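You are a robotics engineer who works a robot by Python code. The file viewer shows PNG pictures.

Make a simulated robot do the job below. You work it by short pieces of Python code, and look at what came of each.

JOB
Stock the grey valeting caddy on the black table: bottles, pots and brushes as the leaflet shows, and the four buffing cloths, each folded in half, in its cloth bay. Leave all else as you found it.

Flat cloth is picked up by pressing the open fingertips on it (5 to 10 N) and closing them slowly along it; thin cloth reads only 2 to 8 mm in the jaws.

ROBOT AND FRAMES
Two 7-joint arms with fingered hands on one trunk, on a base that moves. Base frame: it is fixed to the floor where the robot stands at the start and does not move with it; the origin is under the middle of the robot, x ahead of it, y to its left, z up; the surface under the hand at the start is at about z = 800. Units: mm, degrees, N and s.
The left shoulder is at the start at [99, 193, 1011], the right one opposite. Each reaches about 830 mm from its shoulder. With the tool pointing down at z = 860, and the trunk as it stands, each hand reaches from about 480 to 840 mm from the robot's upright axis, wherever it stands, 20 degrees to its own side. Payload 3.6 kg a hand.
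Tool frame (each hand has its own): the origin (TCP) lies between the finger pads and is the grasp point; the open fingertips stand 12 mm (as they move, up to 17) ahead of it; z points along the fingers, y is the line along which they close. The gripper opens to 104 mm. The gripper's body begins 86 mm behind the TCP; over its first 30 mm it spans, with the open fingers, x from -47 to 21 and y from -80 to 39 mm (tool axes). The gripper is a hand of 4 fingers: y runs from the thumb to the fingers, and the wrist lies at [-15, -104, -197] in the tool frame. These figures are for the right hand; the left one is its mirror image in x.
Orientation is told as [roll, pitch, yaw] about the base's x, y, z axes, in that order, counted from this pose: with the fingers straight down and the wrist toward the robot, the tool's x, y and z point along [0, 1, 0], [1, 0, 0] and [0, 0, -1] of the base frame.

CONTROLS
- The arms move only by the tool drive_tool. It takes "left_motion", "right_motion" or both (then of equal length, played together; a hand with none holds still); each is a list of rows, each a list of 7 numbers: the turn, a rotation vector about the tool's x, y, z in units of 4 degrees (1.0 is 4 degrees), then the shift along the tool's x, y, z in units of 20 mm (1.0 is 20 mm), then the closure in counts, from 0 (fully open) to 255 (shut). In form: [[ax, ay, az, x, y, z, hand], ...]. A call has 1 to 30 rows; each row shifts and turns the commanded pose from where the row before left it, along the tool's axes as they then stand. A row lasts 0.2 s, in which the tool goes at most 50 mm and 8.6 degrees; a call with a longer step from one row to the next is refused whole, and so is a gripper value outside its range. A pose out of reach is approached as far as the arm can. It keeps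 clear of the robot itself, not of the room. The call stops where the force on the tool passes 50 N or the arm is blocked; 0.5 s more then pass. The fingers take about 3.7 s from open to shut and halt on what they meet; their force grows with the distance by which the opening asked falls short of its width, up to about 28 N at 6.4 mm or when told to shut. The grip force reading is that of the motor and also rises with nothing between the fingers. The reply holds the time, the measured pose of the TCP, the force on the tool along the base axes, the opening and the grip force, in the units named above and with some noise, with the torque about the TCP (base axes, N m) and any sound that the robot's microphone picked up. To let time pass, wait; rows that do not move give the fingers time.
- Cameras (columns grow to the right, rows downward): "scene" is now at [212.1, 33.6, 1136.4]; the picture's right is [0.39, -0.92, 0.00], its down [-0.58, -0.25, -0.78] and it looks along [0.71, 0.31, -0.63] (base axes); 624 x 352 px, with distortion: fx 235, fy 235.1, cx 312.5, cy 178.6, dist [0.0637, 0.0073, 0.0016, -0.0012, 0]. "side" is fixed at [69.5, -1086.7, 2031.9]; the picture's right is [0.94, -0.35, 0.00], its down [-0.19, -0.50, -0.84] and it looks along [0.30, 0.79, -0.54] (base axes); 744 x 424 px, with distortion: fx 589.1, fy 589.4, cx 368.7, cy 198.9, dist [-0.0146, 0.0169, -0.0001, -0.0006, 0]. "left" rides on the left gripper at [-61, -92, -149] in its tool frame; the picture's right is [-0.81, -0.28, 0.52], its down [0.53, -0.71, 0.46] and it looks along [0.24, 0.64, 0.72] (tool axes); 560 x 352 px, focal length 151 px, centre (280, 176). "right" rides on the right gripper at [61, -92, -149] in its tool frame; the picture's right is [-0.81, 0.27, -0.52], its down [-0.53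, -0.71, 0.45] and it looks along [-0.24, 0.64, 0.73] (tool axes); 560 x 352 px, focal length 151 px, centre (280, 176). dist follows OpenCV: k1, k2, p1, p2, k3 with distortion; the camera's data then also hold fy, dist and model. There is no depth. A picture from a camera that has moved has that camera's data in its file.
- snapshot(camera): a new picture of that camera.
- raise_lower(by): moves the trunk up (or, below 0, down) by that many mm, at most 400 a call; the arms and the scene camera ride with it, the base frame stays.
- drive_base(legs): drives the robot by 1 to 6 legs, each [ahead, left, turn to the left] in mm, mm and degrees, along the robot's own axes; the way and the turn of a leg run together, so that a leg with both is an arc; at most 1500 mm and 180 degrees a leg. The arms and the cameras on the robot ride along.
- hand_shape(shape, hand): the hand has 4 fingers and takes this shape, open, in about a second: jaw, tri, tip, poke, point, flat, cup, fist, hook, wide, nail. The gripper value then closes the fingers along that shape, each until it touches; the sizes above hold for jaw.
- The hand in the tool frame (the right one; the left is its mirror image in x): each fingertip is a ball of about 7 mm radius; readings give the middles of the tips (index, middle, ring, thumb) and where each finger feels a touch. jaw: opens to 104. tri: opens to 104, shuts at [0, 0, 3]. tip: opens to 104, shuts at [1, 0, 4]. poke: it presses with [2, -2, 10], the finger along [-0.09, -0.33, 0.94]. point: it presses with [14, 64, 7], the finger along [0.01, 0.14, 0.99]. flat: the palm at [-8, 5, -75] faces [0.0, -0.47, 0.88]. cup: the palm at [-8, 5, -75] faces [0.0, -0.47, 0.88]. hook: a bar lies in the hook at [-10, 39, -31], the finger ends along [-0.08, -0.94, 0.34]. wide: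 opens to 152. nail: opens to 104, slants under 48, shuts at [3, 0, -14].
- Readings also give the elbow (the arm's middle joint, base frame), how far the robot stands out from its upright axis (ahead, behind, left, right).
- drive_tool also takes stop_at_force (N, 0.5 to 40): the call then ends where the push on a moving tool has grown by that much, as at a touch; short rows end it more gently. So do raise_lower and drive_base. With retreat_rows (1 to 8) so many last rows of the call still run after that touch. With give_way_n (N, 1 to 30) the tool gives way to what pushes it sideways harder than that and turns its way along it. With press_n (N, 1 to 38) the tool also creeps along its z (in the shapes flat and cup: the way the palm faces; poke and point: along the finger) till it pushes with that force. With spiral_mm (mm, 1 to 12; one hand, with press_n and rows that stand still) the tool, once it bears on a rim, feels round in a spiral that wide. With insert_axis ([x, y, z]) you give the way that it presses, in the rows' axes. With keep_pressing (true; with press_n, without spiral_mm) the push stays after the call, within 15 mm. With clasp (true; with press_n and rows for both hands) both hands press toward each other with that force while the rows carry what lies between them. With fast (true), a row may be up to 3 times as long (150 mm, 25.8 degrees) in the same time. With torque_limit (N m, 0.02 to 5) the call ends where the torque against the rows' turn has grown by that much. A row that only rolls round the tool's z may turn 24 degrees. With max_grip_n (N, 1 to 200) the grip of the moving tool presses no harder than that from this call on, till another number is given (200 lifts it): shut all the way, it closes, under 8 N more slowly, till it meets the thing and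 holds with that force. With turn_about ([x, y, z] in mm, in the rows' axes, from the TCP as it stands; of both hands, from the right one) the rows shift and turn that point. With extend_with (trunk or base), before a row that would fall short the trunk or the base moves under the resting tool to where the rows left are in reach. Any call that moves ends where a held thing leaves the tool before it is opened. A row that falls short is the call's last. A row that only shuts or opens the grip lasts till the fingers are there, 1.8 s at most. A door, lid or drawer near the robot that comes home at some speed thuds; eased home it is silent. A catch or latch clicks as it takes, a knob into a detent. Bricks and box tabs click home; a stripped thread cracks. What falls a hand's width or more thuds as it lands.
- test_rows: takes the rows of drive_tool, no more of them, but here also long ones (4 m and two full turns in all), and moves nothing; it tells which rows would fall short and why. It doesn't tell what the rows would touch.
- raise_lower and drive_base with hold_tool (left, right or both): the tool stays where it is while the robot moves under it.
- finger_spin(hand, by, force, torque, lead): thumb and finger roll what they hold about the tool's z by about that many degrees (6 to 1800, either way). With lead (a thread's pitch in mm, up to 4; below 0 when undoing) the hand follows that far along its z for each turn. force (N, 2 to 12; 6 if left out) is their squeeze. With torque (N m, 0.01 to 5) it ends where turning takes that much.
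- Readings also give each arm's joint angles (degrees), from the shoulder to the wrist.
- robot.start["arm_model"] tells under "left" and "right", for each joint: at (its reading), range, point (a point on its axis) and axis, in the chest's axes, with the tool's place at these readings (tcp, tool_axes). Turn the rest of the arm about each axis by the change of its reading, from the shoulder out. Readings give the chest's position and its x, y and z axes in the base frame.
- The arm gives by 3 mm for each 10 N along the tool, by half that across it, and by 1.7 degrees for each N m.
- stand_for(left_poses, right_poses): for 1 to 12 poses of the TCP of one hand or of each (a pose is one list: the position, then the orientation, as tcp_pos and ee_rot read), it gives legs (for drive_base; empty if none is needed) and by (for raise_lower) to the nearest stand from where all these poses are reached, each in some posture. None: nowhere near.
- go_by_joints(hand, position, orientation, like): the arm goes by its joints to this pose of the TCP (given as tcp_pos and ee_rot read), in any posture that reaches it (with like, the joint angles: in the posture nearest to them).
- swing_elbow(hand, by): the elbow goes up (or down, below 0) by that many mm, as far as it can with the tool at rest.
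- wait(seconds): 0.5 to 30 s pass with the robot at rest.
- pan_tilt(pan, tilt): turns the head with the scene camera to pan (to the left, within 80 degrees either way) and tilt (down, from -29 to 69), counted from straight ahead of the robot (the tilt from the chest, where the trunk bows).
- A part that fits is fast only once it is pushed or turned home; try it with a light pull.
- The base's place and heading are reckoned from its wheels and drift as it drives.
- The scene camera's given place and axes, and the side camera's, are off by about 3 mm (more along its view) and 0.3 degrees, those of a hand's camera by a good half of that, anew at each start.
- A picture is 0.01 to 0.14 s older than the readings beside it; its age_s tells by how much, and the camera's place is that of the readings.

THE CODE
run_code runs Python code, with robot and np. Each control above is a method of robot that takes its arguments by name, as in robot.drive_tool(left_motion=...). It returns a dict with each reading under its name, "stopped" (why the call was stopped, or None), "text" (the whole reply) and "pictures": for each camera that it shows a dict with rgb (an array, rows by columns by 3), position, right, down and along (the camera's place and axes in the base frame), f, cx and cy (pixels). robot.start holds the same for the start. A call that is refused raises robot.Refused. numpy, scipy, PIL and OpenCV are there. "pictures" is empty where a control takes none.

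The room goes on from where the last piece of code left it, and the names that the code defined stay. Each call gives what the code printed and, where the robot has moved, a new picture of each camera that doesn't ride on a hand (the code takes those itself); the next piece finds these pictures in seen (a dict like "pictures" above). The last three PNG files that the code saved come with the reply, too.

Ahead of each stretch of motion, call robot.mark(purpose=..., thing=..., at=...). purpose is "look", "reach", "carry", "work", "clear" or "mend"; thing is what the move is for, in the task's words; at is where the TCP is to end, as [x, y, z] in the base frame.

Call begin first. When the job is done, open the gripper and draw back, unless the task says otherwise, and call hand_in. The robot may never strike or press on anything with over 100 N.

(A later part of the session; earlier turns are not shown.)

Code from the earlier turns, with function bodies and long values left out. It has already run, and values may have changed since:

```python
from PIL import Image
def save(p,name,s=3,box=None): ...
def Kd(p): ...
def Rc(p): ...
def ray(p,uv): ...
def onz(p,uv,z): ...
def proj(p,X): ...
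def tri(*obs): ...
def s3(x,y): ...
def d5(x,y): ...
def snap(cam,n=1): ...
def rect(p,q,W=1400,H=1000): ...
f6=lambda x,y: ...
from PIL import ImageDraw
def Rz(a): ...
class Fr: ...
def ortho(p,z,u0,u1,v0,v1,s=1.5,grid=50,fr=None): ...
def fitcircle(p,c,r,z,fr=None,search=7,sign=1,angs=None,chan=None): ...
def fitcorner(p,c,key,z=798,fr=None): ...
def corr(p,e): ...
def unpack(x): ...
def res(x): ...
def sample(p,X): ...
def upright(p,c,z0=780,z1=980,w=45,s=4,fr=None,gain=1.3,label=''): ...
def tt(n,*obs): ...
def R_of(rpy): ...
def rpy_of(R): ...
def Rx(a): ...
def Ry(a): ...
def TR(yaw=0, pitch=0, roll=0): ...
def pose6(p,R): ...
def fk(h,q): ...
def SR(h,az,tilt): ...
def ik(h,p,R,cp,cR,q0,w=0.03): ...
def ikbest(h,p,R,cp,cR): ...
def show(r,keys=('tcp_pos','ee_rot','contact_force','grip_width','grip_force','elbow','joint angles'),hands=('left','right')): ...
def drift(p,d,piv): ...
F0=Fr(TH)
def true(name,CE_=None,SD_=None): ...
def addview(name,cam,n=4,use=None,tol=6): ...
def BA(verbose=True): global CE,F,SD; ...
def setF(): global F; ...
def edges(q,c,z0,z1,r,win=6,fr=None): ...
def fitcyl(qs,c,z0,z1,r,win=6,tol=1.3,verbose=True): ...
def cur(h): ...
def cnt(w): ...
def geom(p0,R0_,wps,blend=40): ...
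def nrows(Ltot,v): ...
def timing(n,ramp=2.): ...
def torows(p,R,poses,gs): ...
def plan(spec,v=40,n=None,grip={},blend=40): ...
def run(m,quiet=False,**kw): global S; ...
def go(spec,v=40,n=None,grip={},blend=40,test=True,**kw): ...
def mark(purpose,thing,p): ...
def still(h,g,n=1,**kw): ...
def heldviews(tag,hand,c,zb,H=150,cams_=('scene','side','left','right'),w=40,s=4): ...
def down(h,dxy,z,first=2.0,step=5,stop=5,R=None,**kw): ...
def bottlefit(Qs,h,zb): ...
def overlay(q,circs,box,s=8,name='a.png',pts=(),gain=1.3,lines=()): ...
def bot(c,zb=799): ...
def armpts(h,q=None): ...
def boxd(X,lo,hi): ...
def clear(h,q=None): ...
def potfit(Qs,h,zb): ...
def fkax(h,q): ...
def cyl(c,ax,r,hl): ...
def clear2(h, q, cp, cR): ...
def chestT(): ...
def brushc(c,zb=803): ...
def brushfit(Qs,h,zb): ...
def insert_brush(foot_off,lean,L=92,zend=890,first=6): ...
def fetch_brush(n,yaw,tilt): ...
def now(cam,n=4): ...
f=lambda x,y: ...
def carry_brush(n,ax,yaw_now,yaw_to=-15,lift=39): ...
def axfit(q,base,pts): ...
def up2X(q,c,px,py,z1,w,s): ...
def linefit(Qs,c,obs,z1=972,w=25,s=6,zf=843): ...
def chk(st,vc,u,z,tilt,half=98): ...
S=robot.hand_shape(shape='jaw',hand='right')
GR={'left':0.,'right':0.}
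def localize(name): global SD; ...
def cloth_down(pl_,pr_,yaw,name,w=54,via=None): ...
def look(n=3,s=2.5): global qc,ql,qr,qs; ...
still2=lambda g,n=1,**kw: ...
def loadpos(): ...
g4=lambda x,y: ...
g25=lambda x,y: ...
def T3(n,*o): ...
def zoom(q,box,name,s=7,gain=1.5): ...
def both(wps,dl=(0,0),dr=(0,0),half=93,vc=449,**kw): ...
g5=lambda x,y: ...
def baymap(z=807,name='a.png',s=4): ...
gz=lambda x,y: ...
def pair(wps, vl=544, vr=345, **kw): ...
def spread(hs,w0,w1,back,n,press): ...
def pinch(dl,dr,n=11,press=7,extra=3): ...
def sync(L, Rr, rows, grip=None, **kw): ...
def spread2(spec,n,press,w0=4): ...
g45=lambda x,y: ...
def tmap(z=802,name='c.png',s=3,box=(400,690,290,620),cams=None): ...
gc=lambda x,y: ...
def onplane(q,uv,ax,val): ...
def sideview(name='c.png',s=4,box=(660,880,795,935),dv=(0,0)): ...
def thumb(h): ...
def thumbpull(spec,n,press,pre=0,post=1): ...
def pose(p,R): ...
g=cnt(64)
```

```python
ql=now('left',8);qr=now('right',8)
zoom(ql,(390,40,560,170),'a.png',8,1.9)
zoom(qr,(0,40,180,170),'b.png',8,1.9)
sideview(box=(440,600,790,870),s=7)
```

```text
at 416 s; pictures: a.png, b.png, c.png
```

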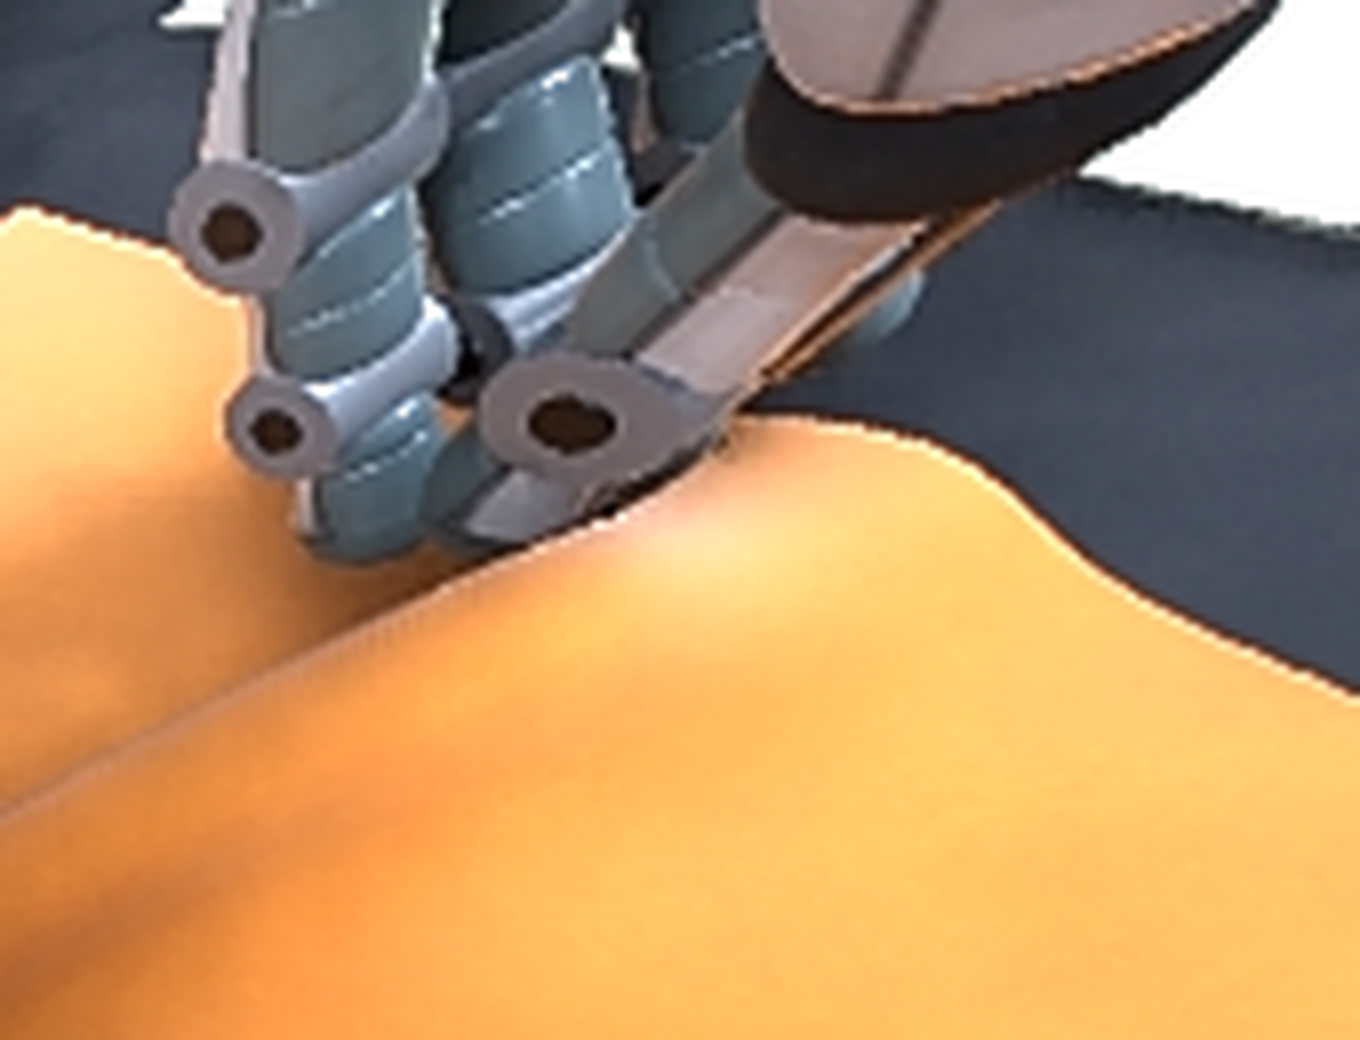

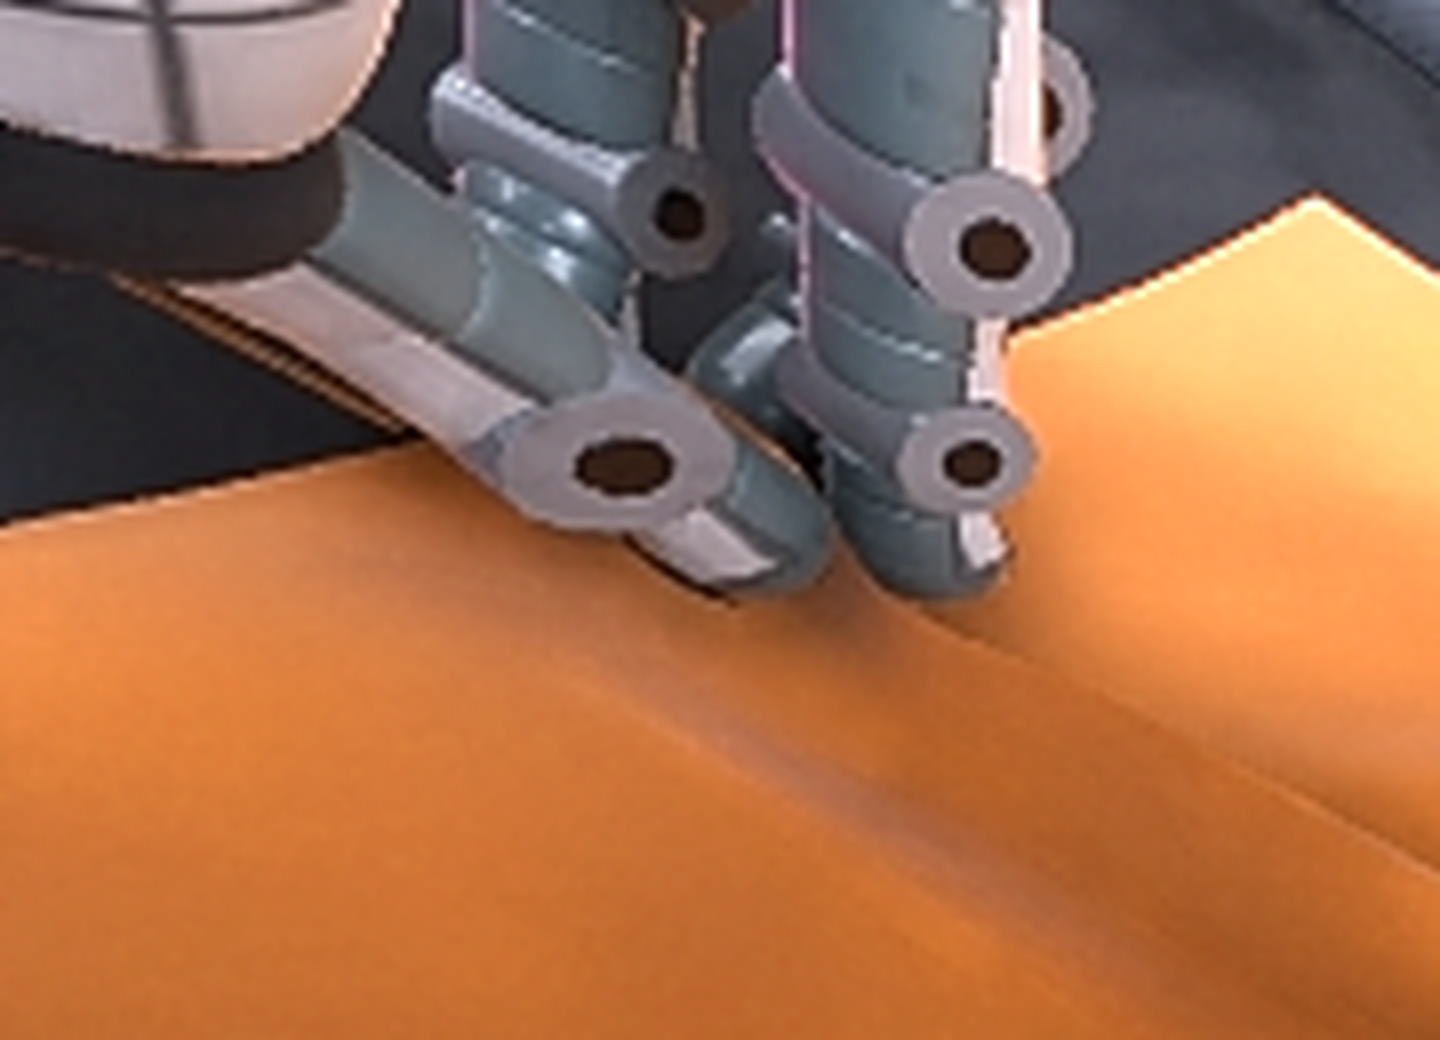

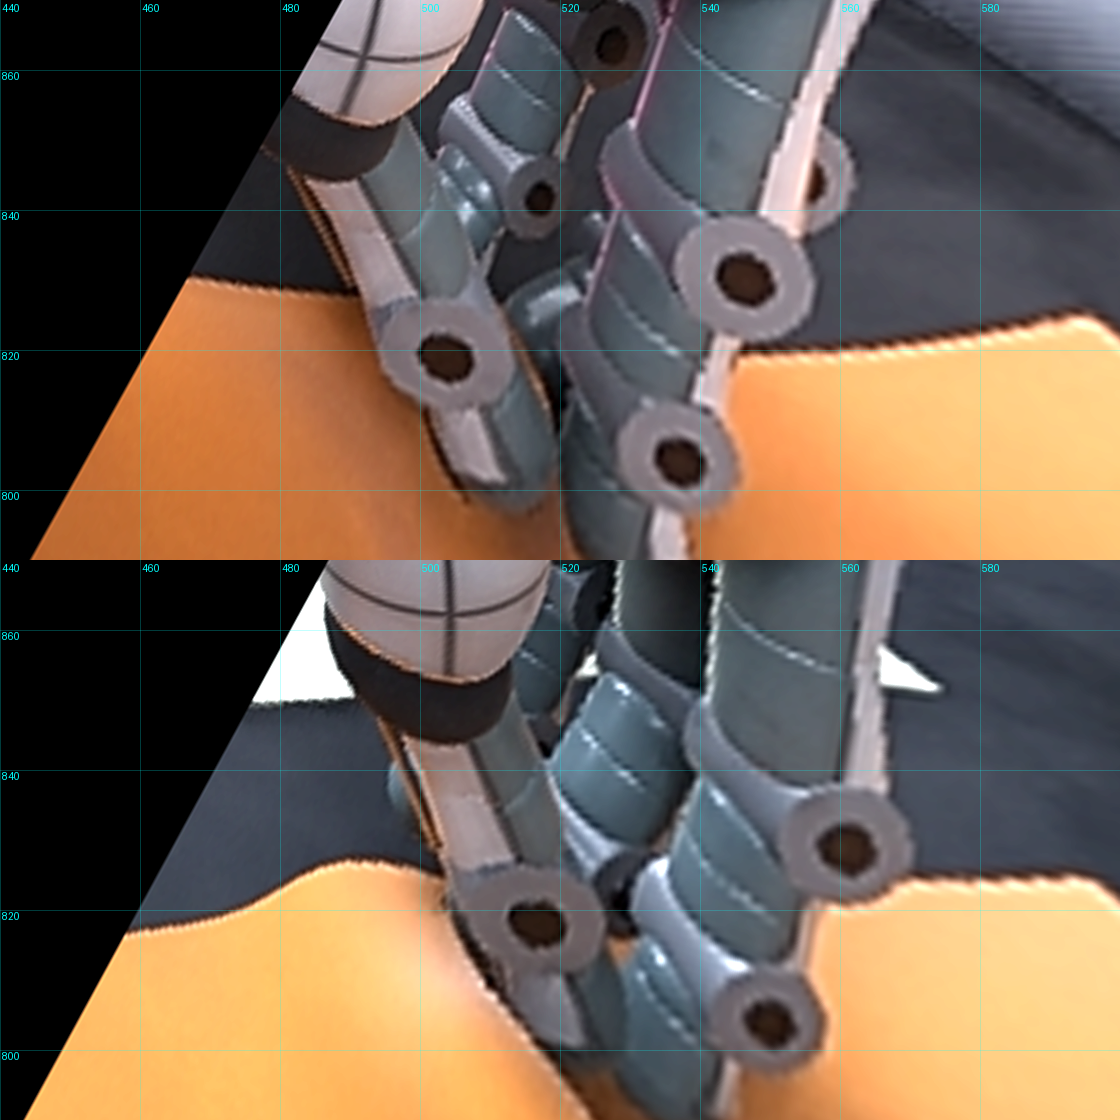

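```python
ql=now('left',12);qr=now('right',12)
from scipy.ndimage import gaussian_filter as gf
def hp(q,z,box,s=5,sig=25,k=6):
    im=ortho(q,z,*box,s,grid=0,fr=F0).astype(float).sum(2)
    l=np.log(im+10);d=gf(l,1.2)-gf(l,sig)
    I=Image.fromarray(np.clip(128+d*128*k*2,0,255).astype(np.uint8)).convert('RGB');D=ImageDraw.Draw(I,'RGBA');u0,u1,v0,v1=box
    for u in range(int(np.ceil(u0/20)*20),u1,20): D.text((2,(u1-u)*s),'_'+str(u),fill=(0,255,255,255))
    for v in range(int(np.ceil(v0/20)*20),v1,20): D.line([((v1-v)*s,0),((v1-v)*s,8)],fill=(0,255,255,255));D.text(((v1-v)*s+2,2),str(v),fill=(0,255,255,255))
    return I
hp(qr,803,(420,640,30,300)).save('a.png');hp(ql,803,(420,640,30,300)).save('b.png')
zoom(qr,(160,0,260,50),'c.png',12,1.6)
```

```text
at 416 s; pictures: a.png, b.png, c.png
```

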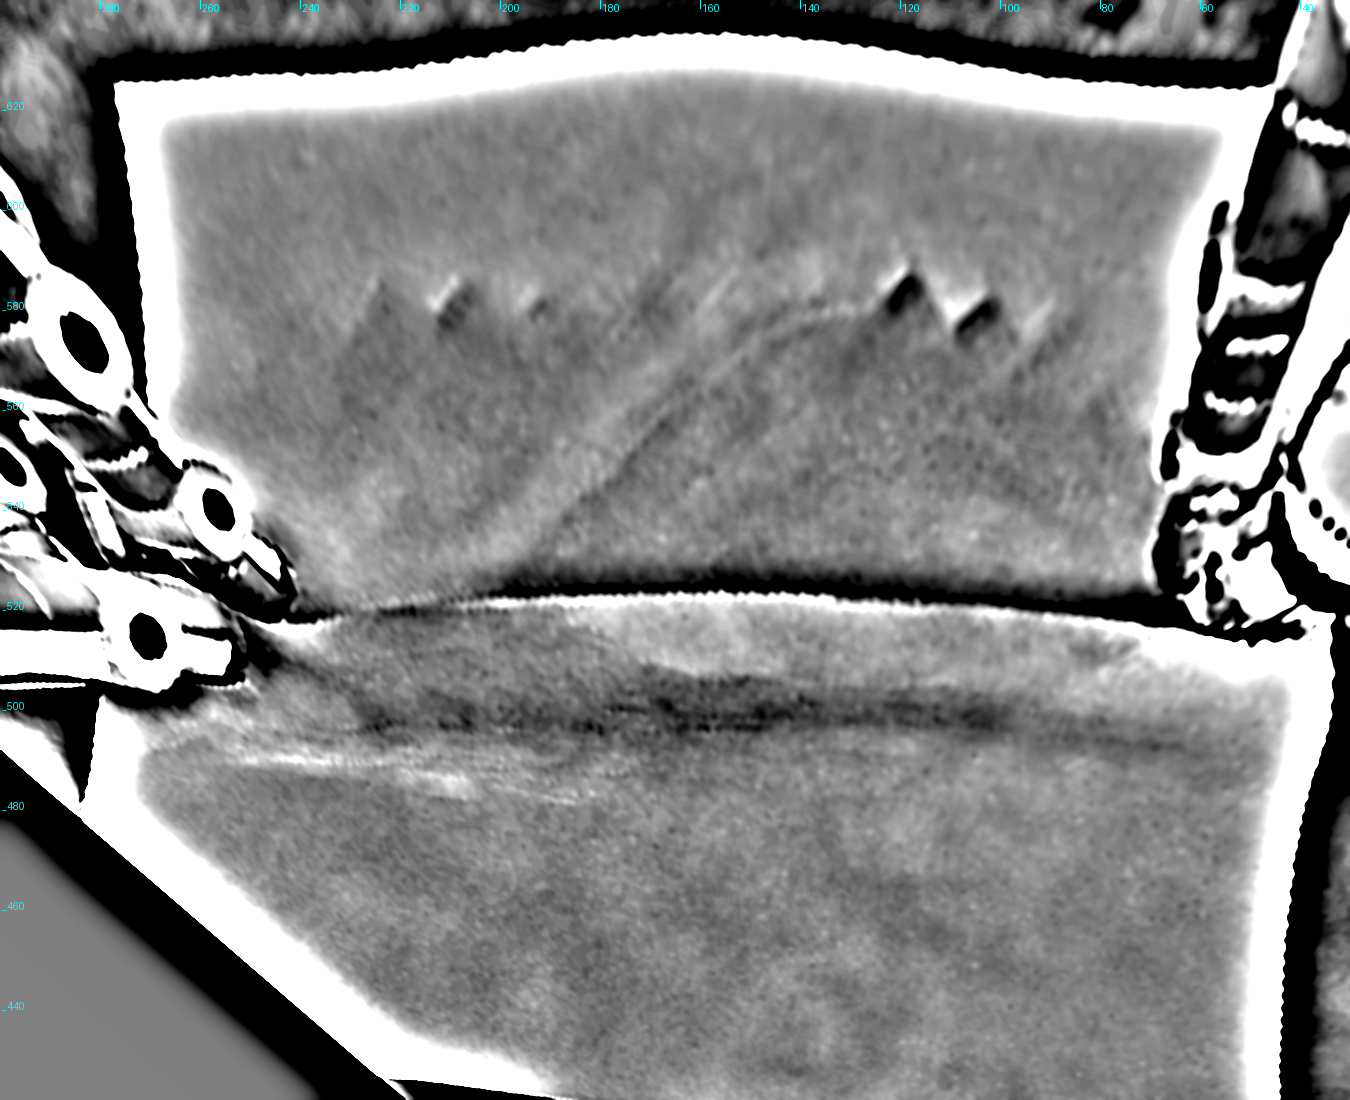

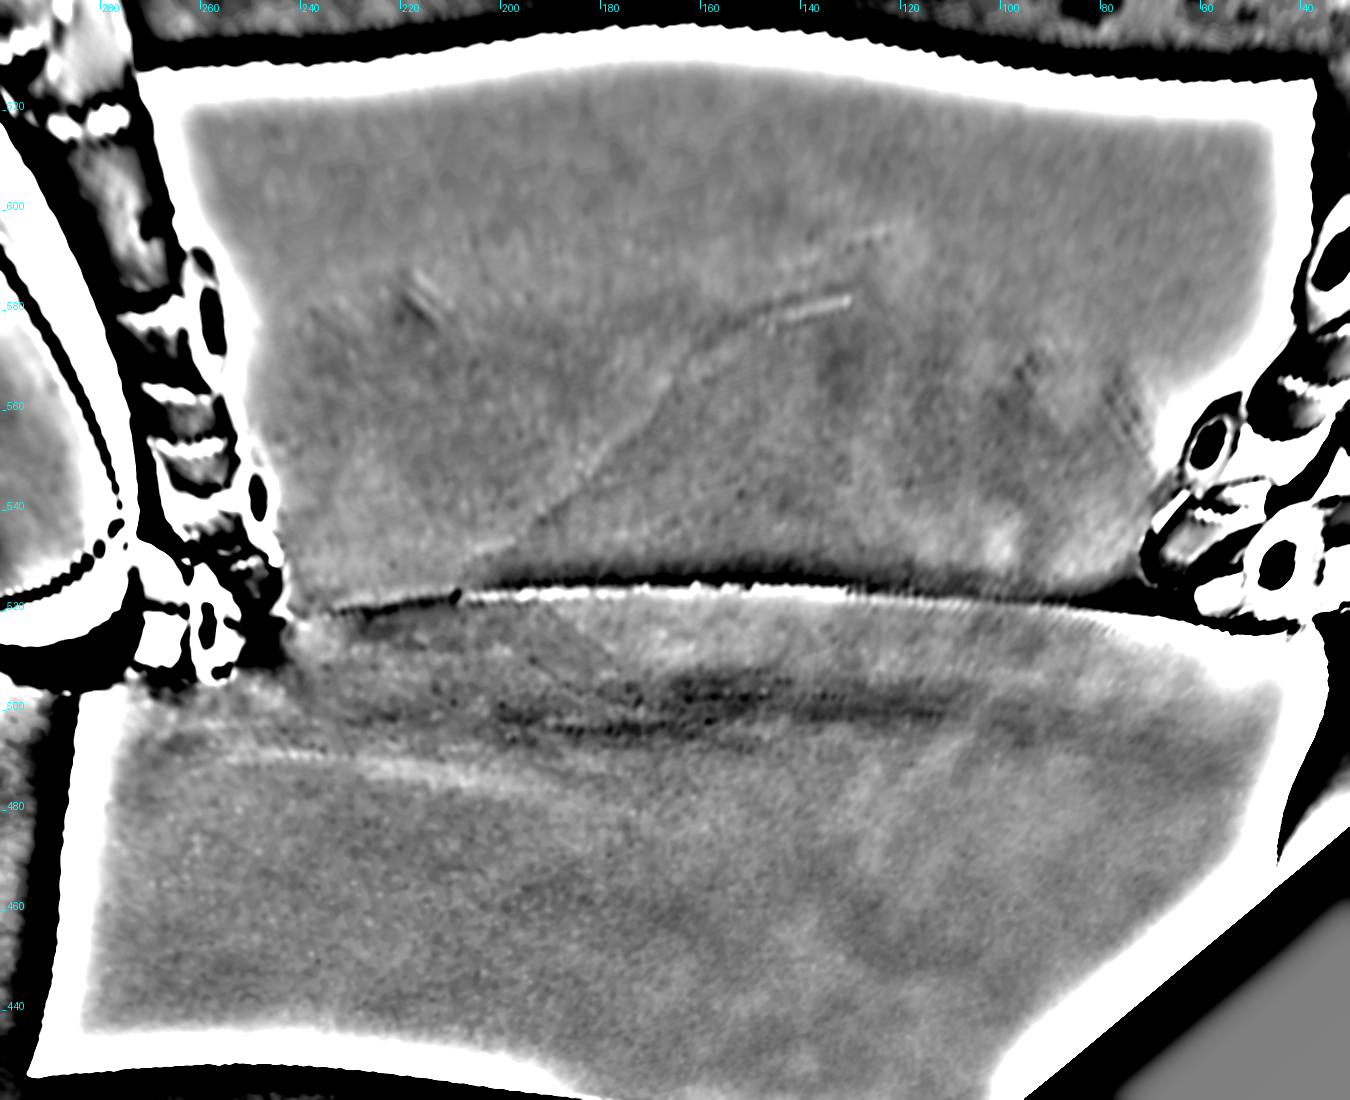

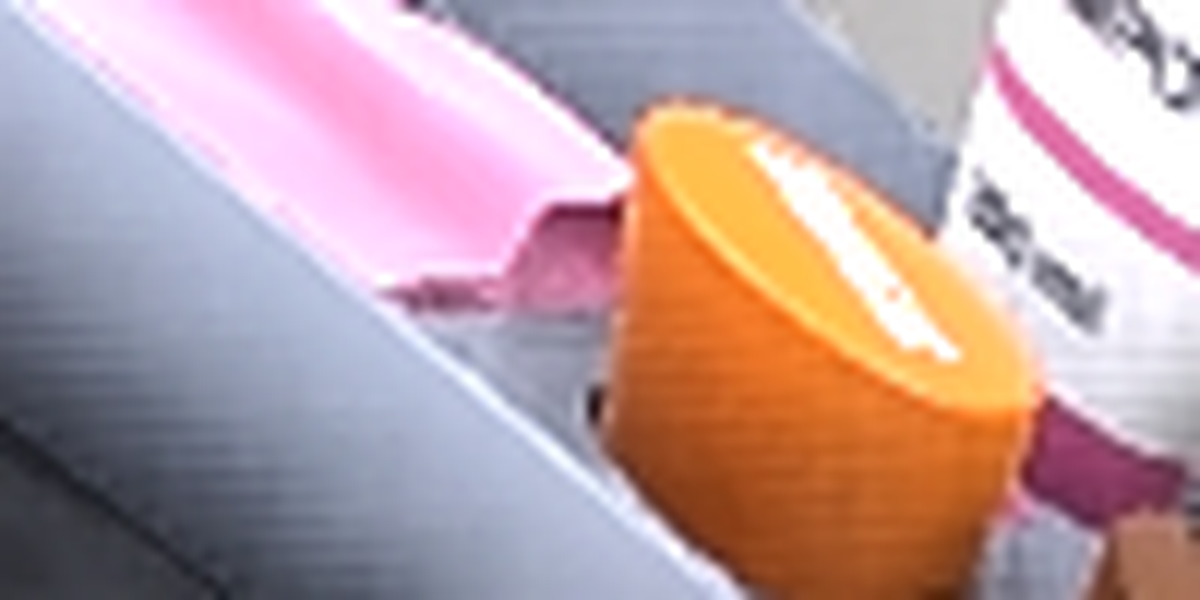

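```python
def hem(q,z,us,v0,v1,side,fr=None):
    s=4;im=ortho(q,z,us[0]-1,us[-1]+1,v0,v1,s,grid=0,fr=F0).astype(float)
    a=im[...,0]-im[...,2];out=[]
    for u in us:
        r=a[int((us[-1]+1-u)*s)];th=.5*(np.percentile(r,90)+np.percentile(r,10));m=r>th
        i=np.where(m)[0]
        if len(i)==0: out.append(np.nan);continue
        out.append(v1-(i.max()+1)/s if side=='R' else v1-i.min()/s)
    return np.array(out)
us=np.arange(460,520,4.)
a=hem(ql,801,us,20,60,'R');b=hem(qr,801,us,20,60,'R')
print(np.c_[us,a,b,a-b].round(1))
print(F0.t(ql['position']),F0.t(qr['position']))
zoom(qr,(230,170,330,260),'a.png',12,1.9)
zoom(ql,(230,170,330,260),'b.png',12,1.9)
qs=now('side',10);zoom(qs,(290,240,410,340),'c.png',10,1.3)
```

```text
[[460.   46.5  41.    5.5]
 [464.   44.   40.5   3.5]
 [468.   43.2  40.2   3. ]
 [472.   42.8  39.5   3.2]
 [476.   42.   38.8   3.2]
 [480.   40.8  37.8   3. ]
 [484.   39.5  36.8   2.8]
 [488.   37.8  35.5   2.2]
 [492.   35.8  34.2   1.5]
 [496.   34.   33.    1. ]
 [500.   32.8  32.5   0.2]
 [504.   32.2  32.2   0. ]
 [508.   32.5  32.2   0.2]
 [512.   33.   32.5   0.5]
 [516.   34.   31.5   2.5]]
[421.6 195.4 960.1] [423.1 119.  964. ]
at 416 s; pictures: a.png, b.png, c.png
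```

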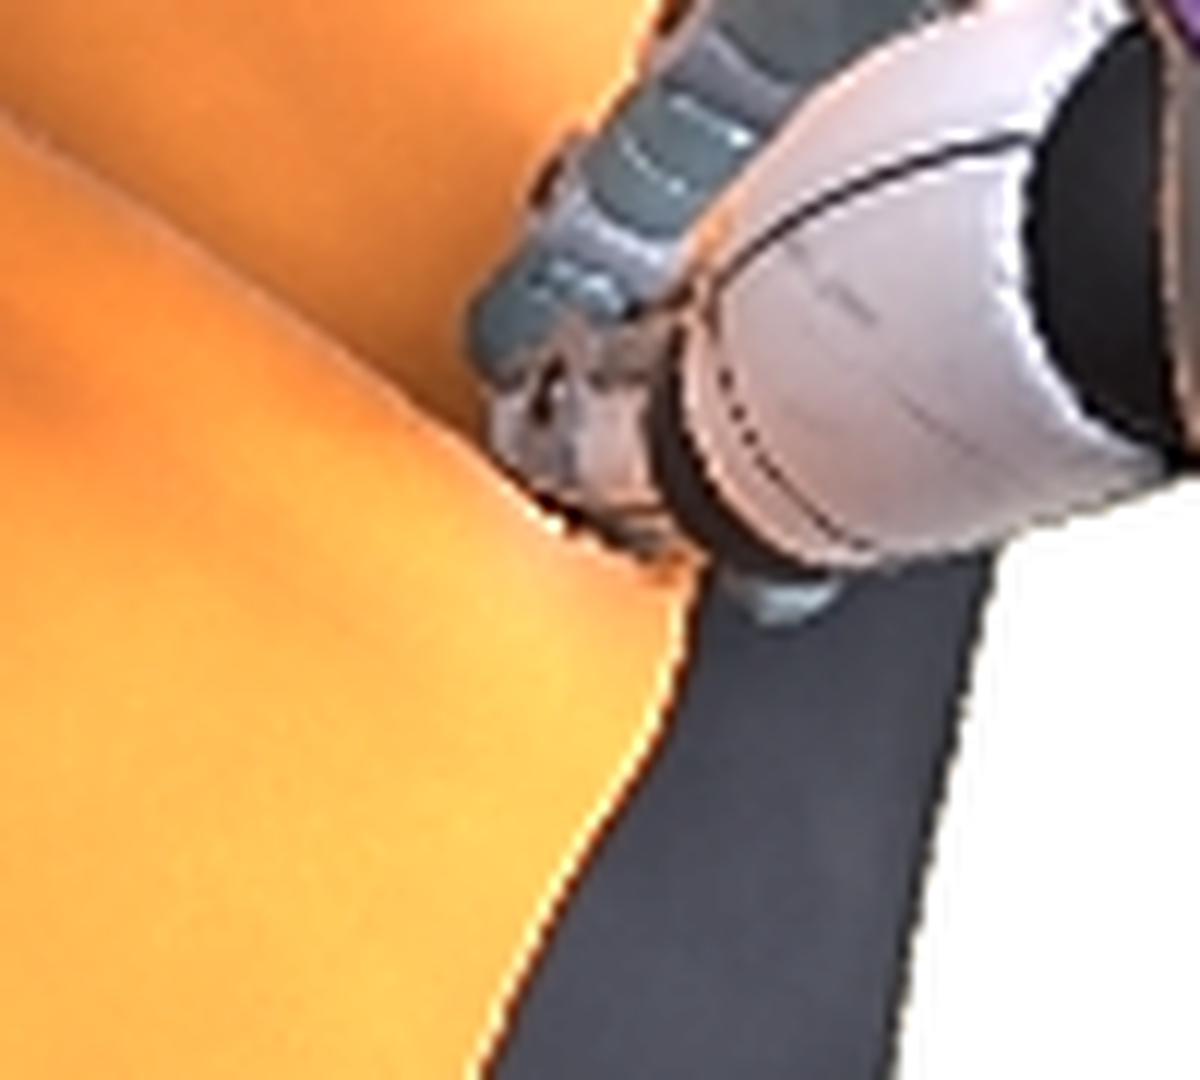

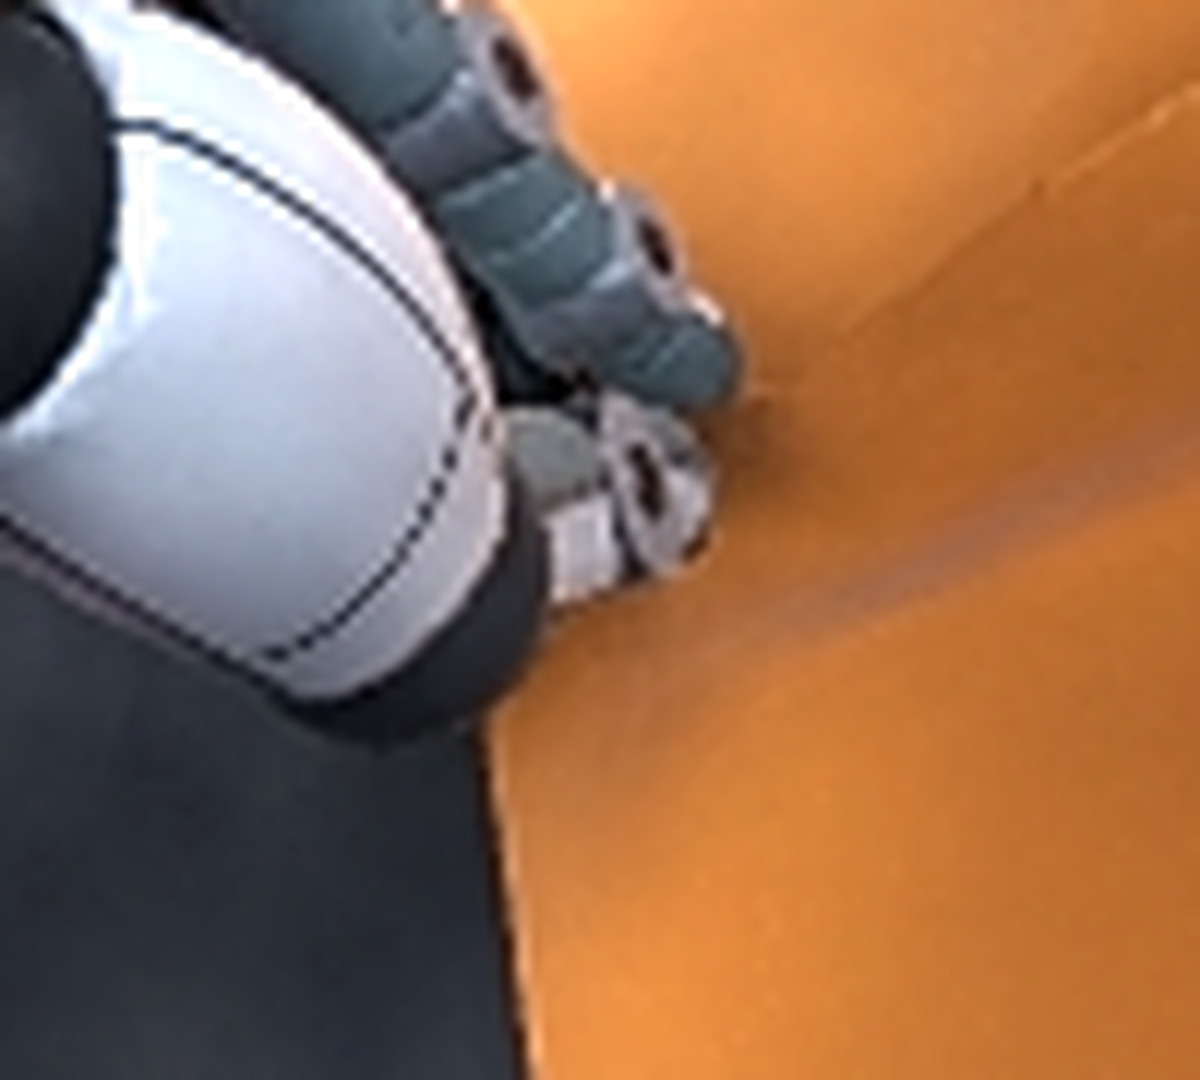

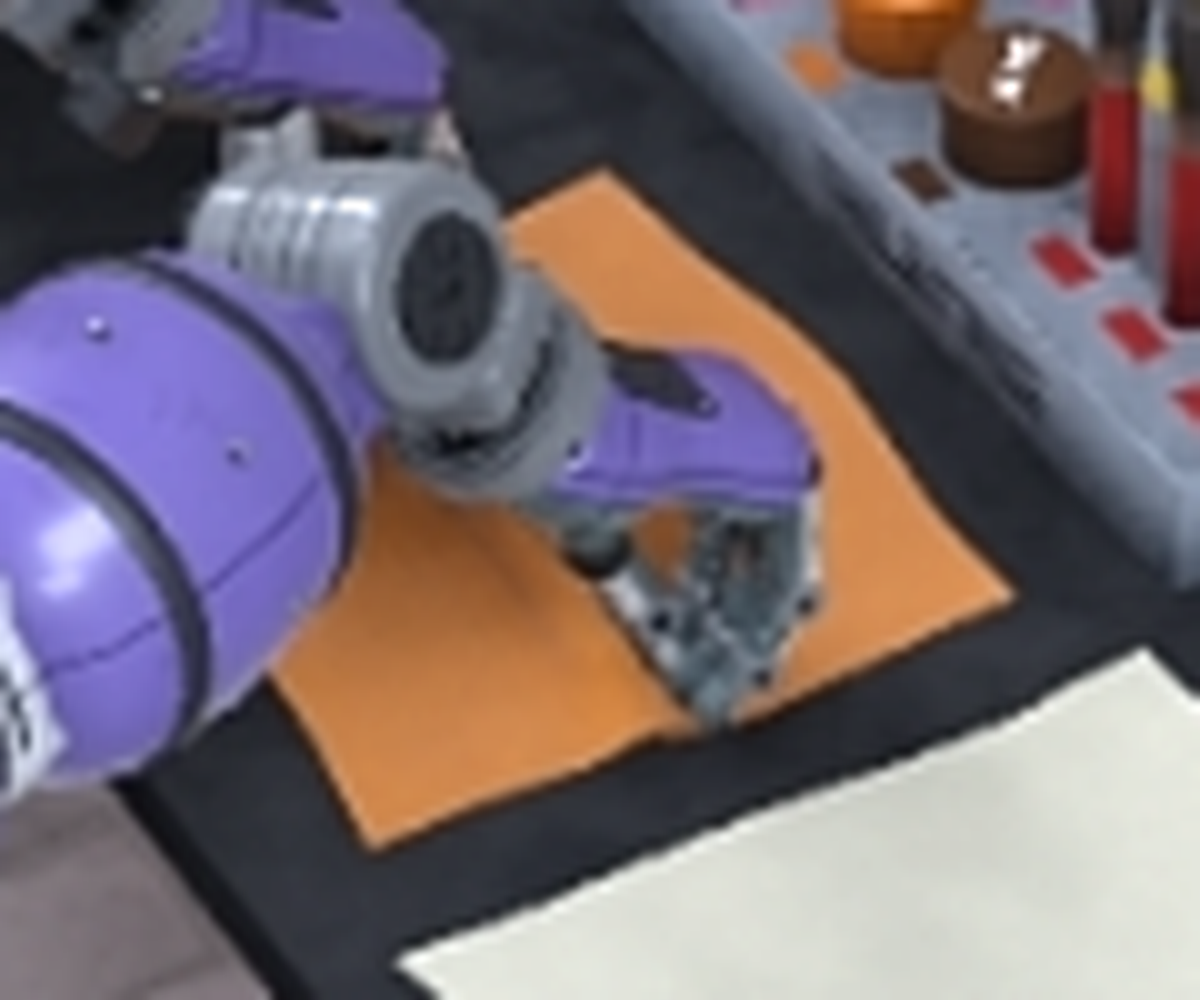

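```python
mark('mend','orange buffing cloth',(510,60,813))
GR['right']=255.
go({'right':[((517,59,830),TR(0,-0.5),8),((510,60,829),TR(0,-0.5),8),((510,60,816),TR(0,-0.3))]},n=12,grip={'right':([0,.15,.75,1],[255,255,cnt(40),cnt(40)])})
print(S['right_fingertips'])
m={'left_motion':[[0,0,0,0,0,0,255.]]*2+[[0,0,0,0,-9/11/20,0,cnt(8+58*(i+1)/11)] for i in range(11)]+[[0,0,0,0,0,0,cnt(66)]],
   'right_motion':[[0,0,0,0,0,0,cnt(40)]]*4+[[0,0,0,0,-3/9/20,0,cnt(40+42*(i+1)/9)] for i in range(9)]+[[0,0,0,0,0,0,cnt(82)]]}
run(m,press_n=7);loadpos()
look();tmap(801,'c.png',2.2,box=(360,670,10,310))
```

```text
t 418.8 stopped: None
  right T [509.2  60.4 815. ] rpy [-0.2 -0.2  0.3] F [-0.2  0.  -0.2] w 40.0 g 0.1 elb [ 135.  -59. 1013.] q [ 123.   90.  -86.  117. -109.   57. -148.]
    right joints allow a turn about the tool's z of : [330.0, -10.0]
[[5.6, 27.2, 4.0], [-10.9, 27.1, 3.7], [-27.3, 26.9, -0.3], [-0.4, -27.7, 4.1]]
t 427.3 stopped: None
  left T [506.9 254.8 814.4] rpy [-0.4 -1.2 -0.3] F [-0.2 -0.4  6.5] w 69.0 g 7.2 elb [ 406.  561. 1014.] q [128.  -9. -91.  88.  52. -93.  96.]
  right T [507.4  59.7 811.5] rpy [-0.3 -0.4  0.2] F [-1.3 -0.5  8. ] w 82.4 g 0.1 elb [ 132.  -59. 1013.] q [ 121.   91.  -85.  117. -110.   56. -147.]
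    left joints allow a turn about the tool's z of : [140.0, -30.0]
    right joints allow a turn about the tool's z of : [330.0, -10.0]
left load at du 19 dv 10 [[-6.0, 37.6, 3.5], [11.4, 41.5, 3.9], [28.4, 40.1, 1.2], [-0.8, -38.6, 2.7]] None
right load at du 3 dv -4 [[5.4, 47.9, 4.4], [-10.7, 47.1, 3.1], [-27.9, 48.0, 0.0], [0.1, -50.2, 3.1]] None
at 427 s; pictures: scene, side, a.png, b.png, c.png
```

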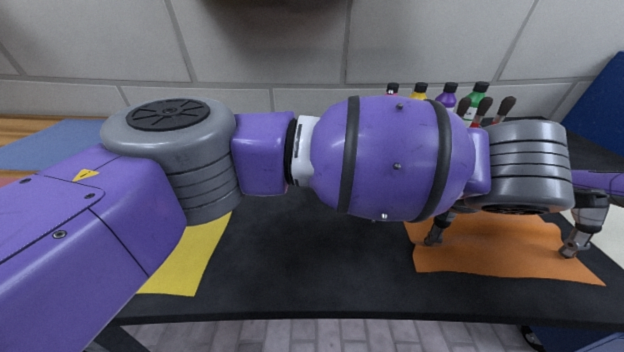

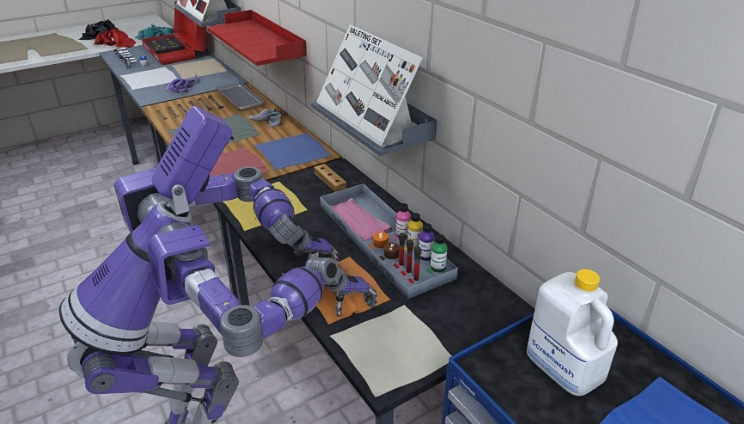

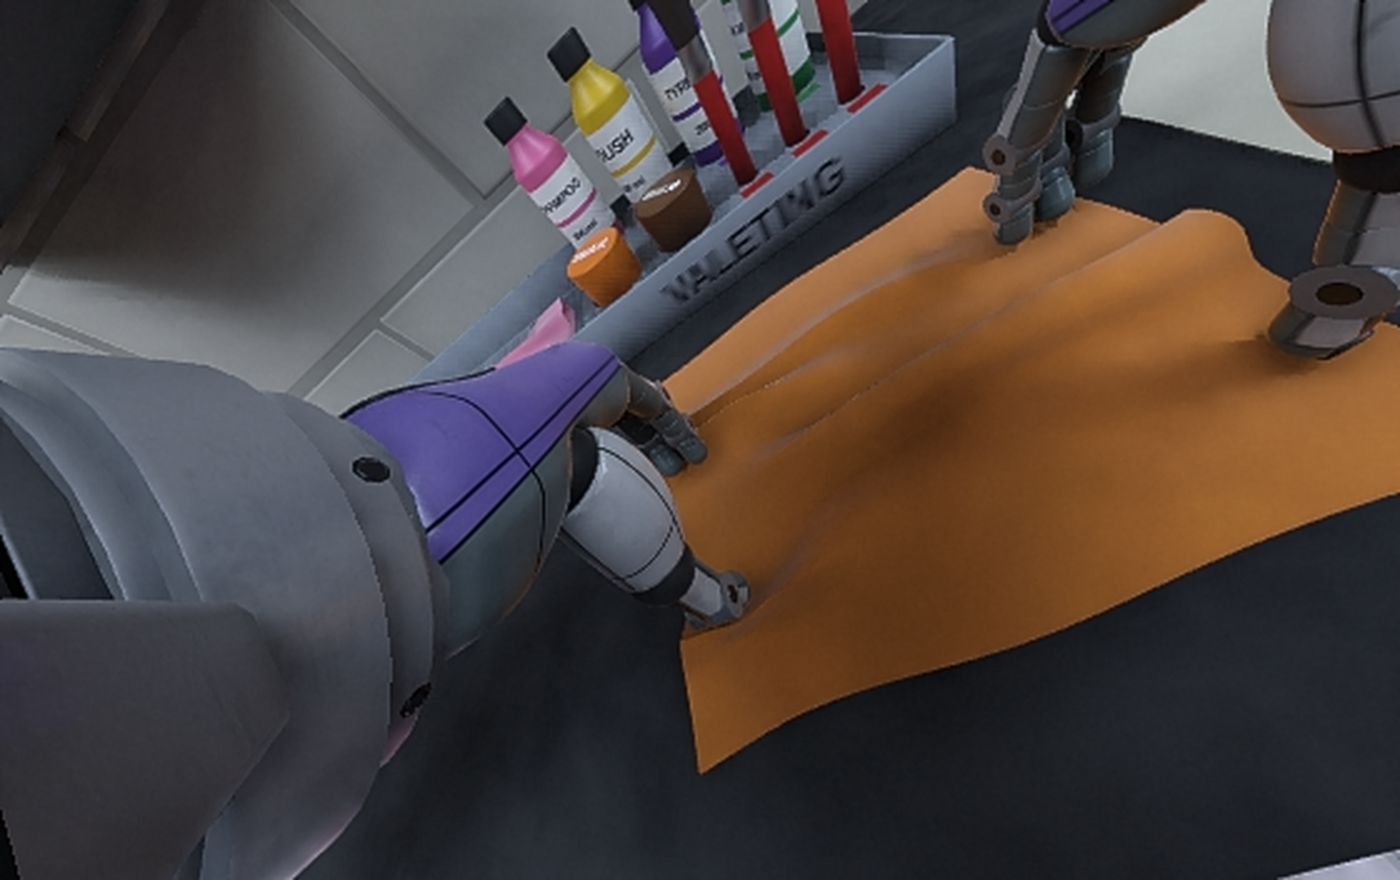

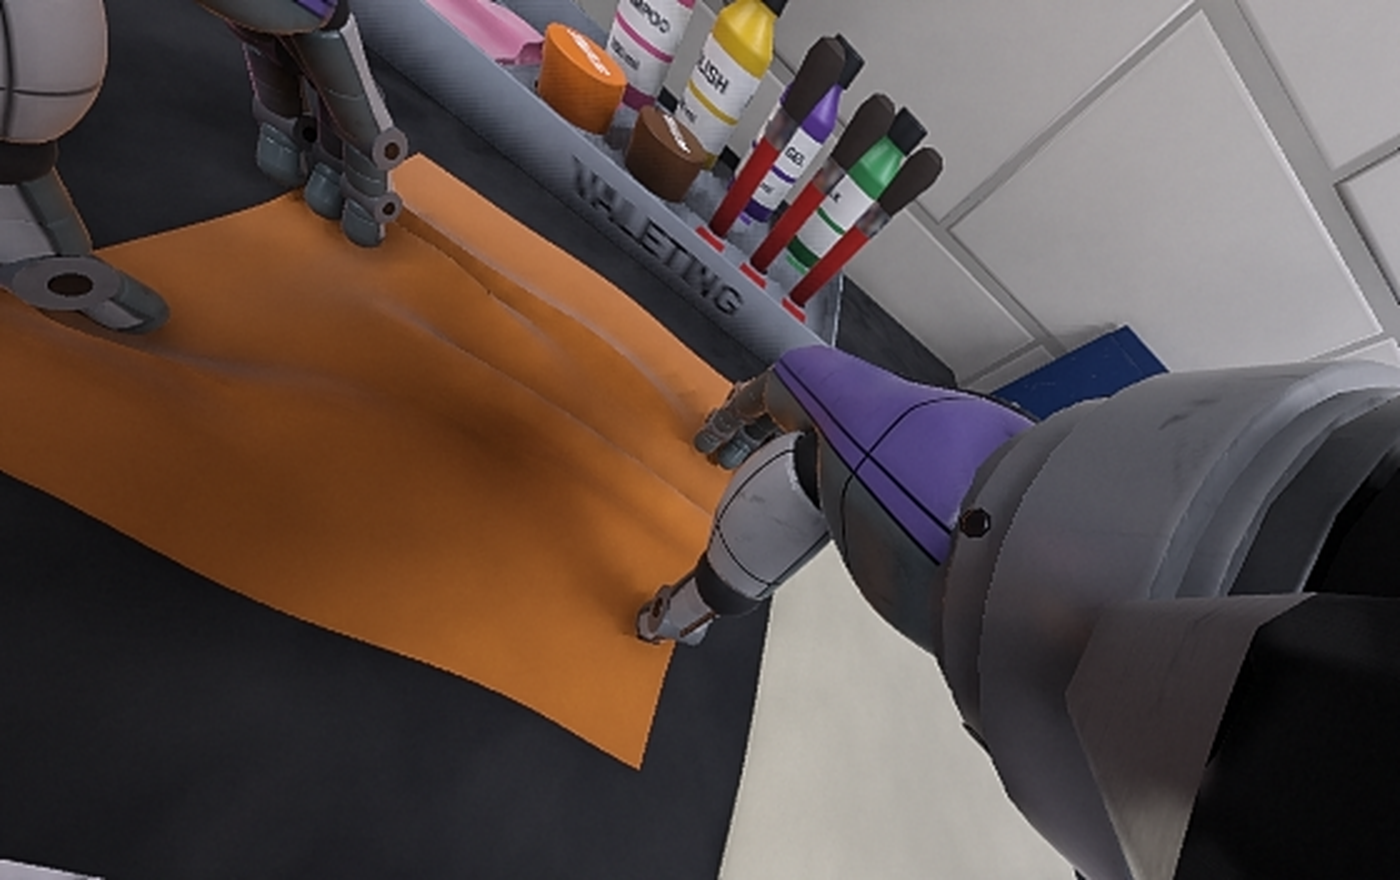

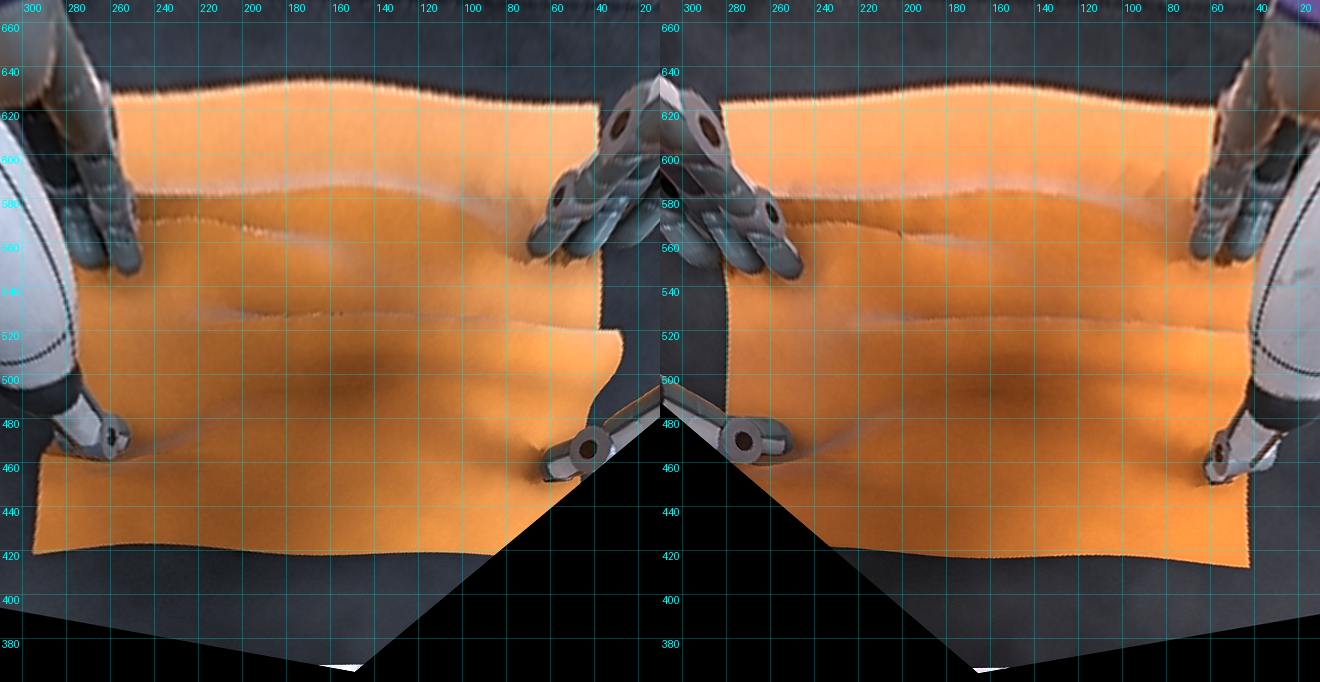

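```python
ql=now('left',12);qr=now('right',12)
zoom(qr,(0,40,300,220),'a.png',5,1.9)
zoom(ql,(250,50,560,280),'b.png',4.6,1.9)
qs=now('side',10);zoom(qs,(290,240,410,340),'c.png',9,1.3)
```

```text
at 427 s; pictures: a.png, b.png, c.png
```

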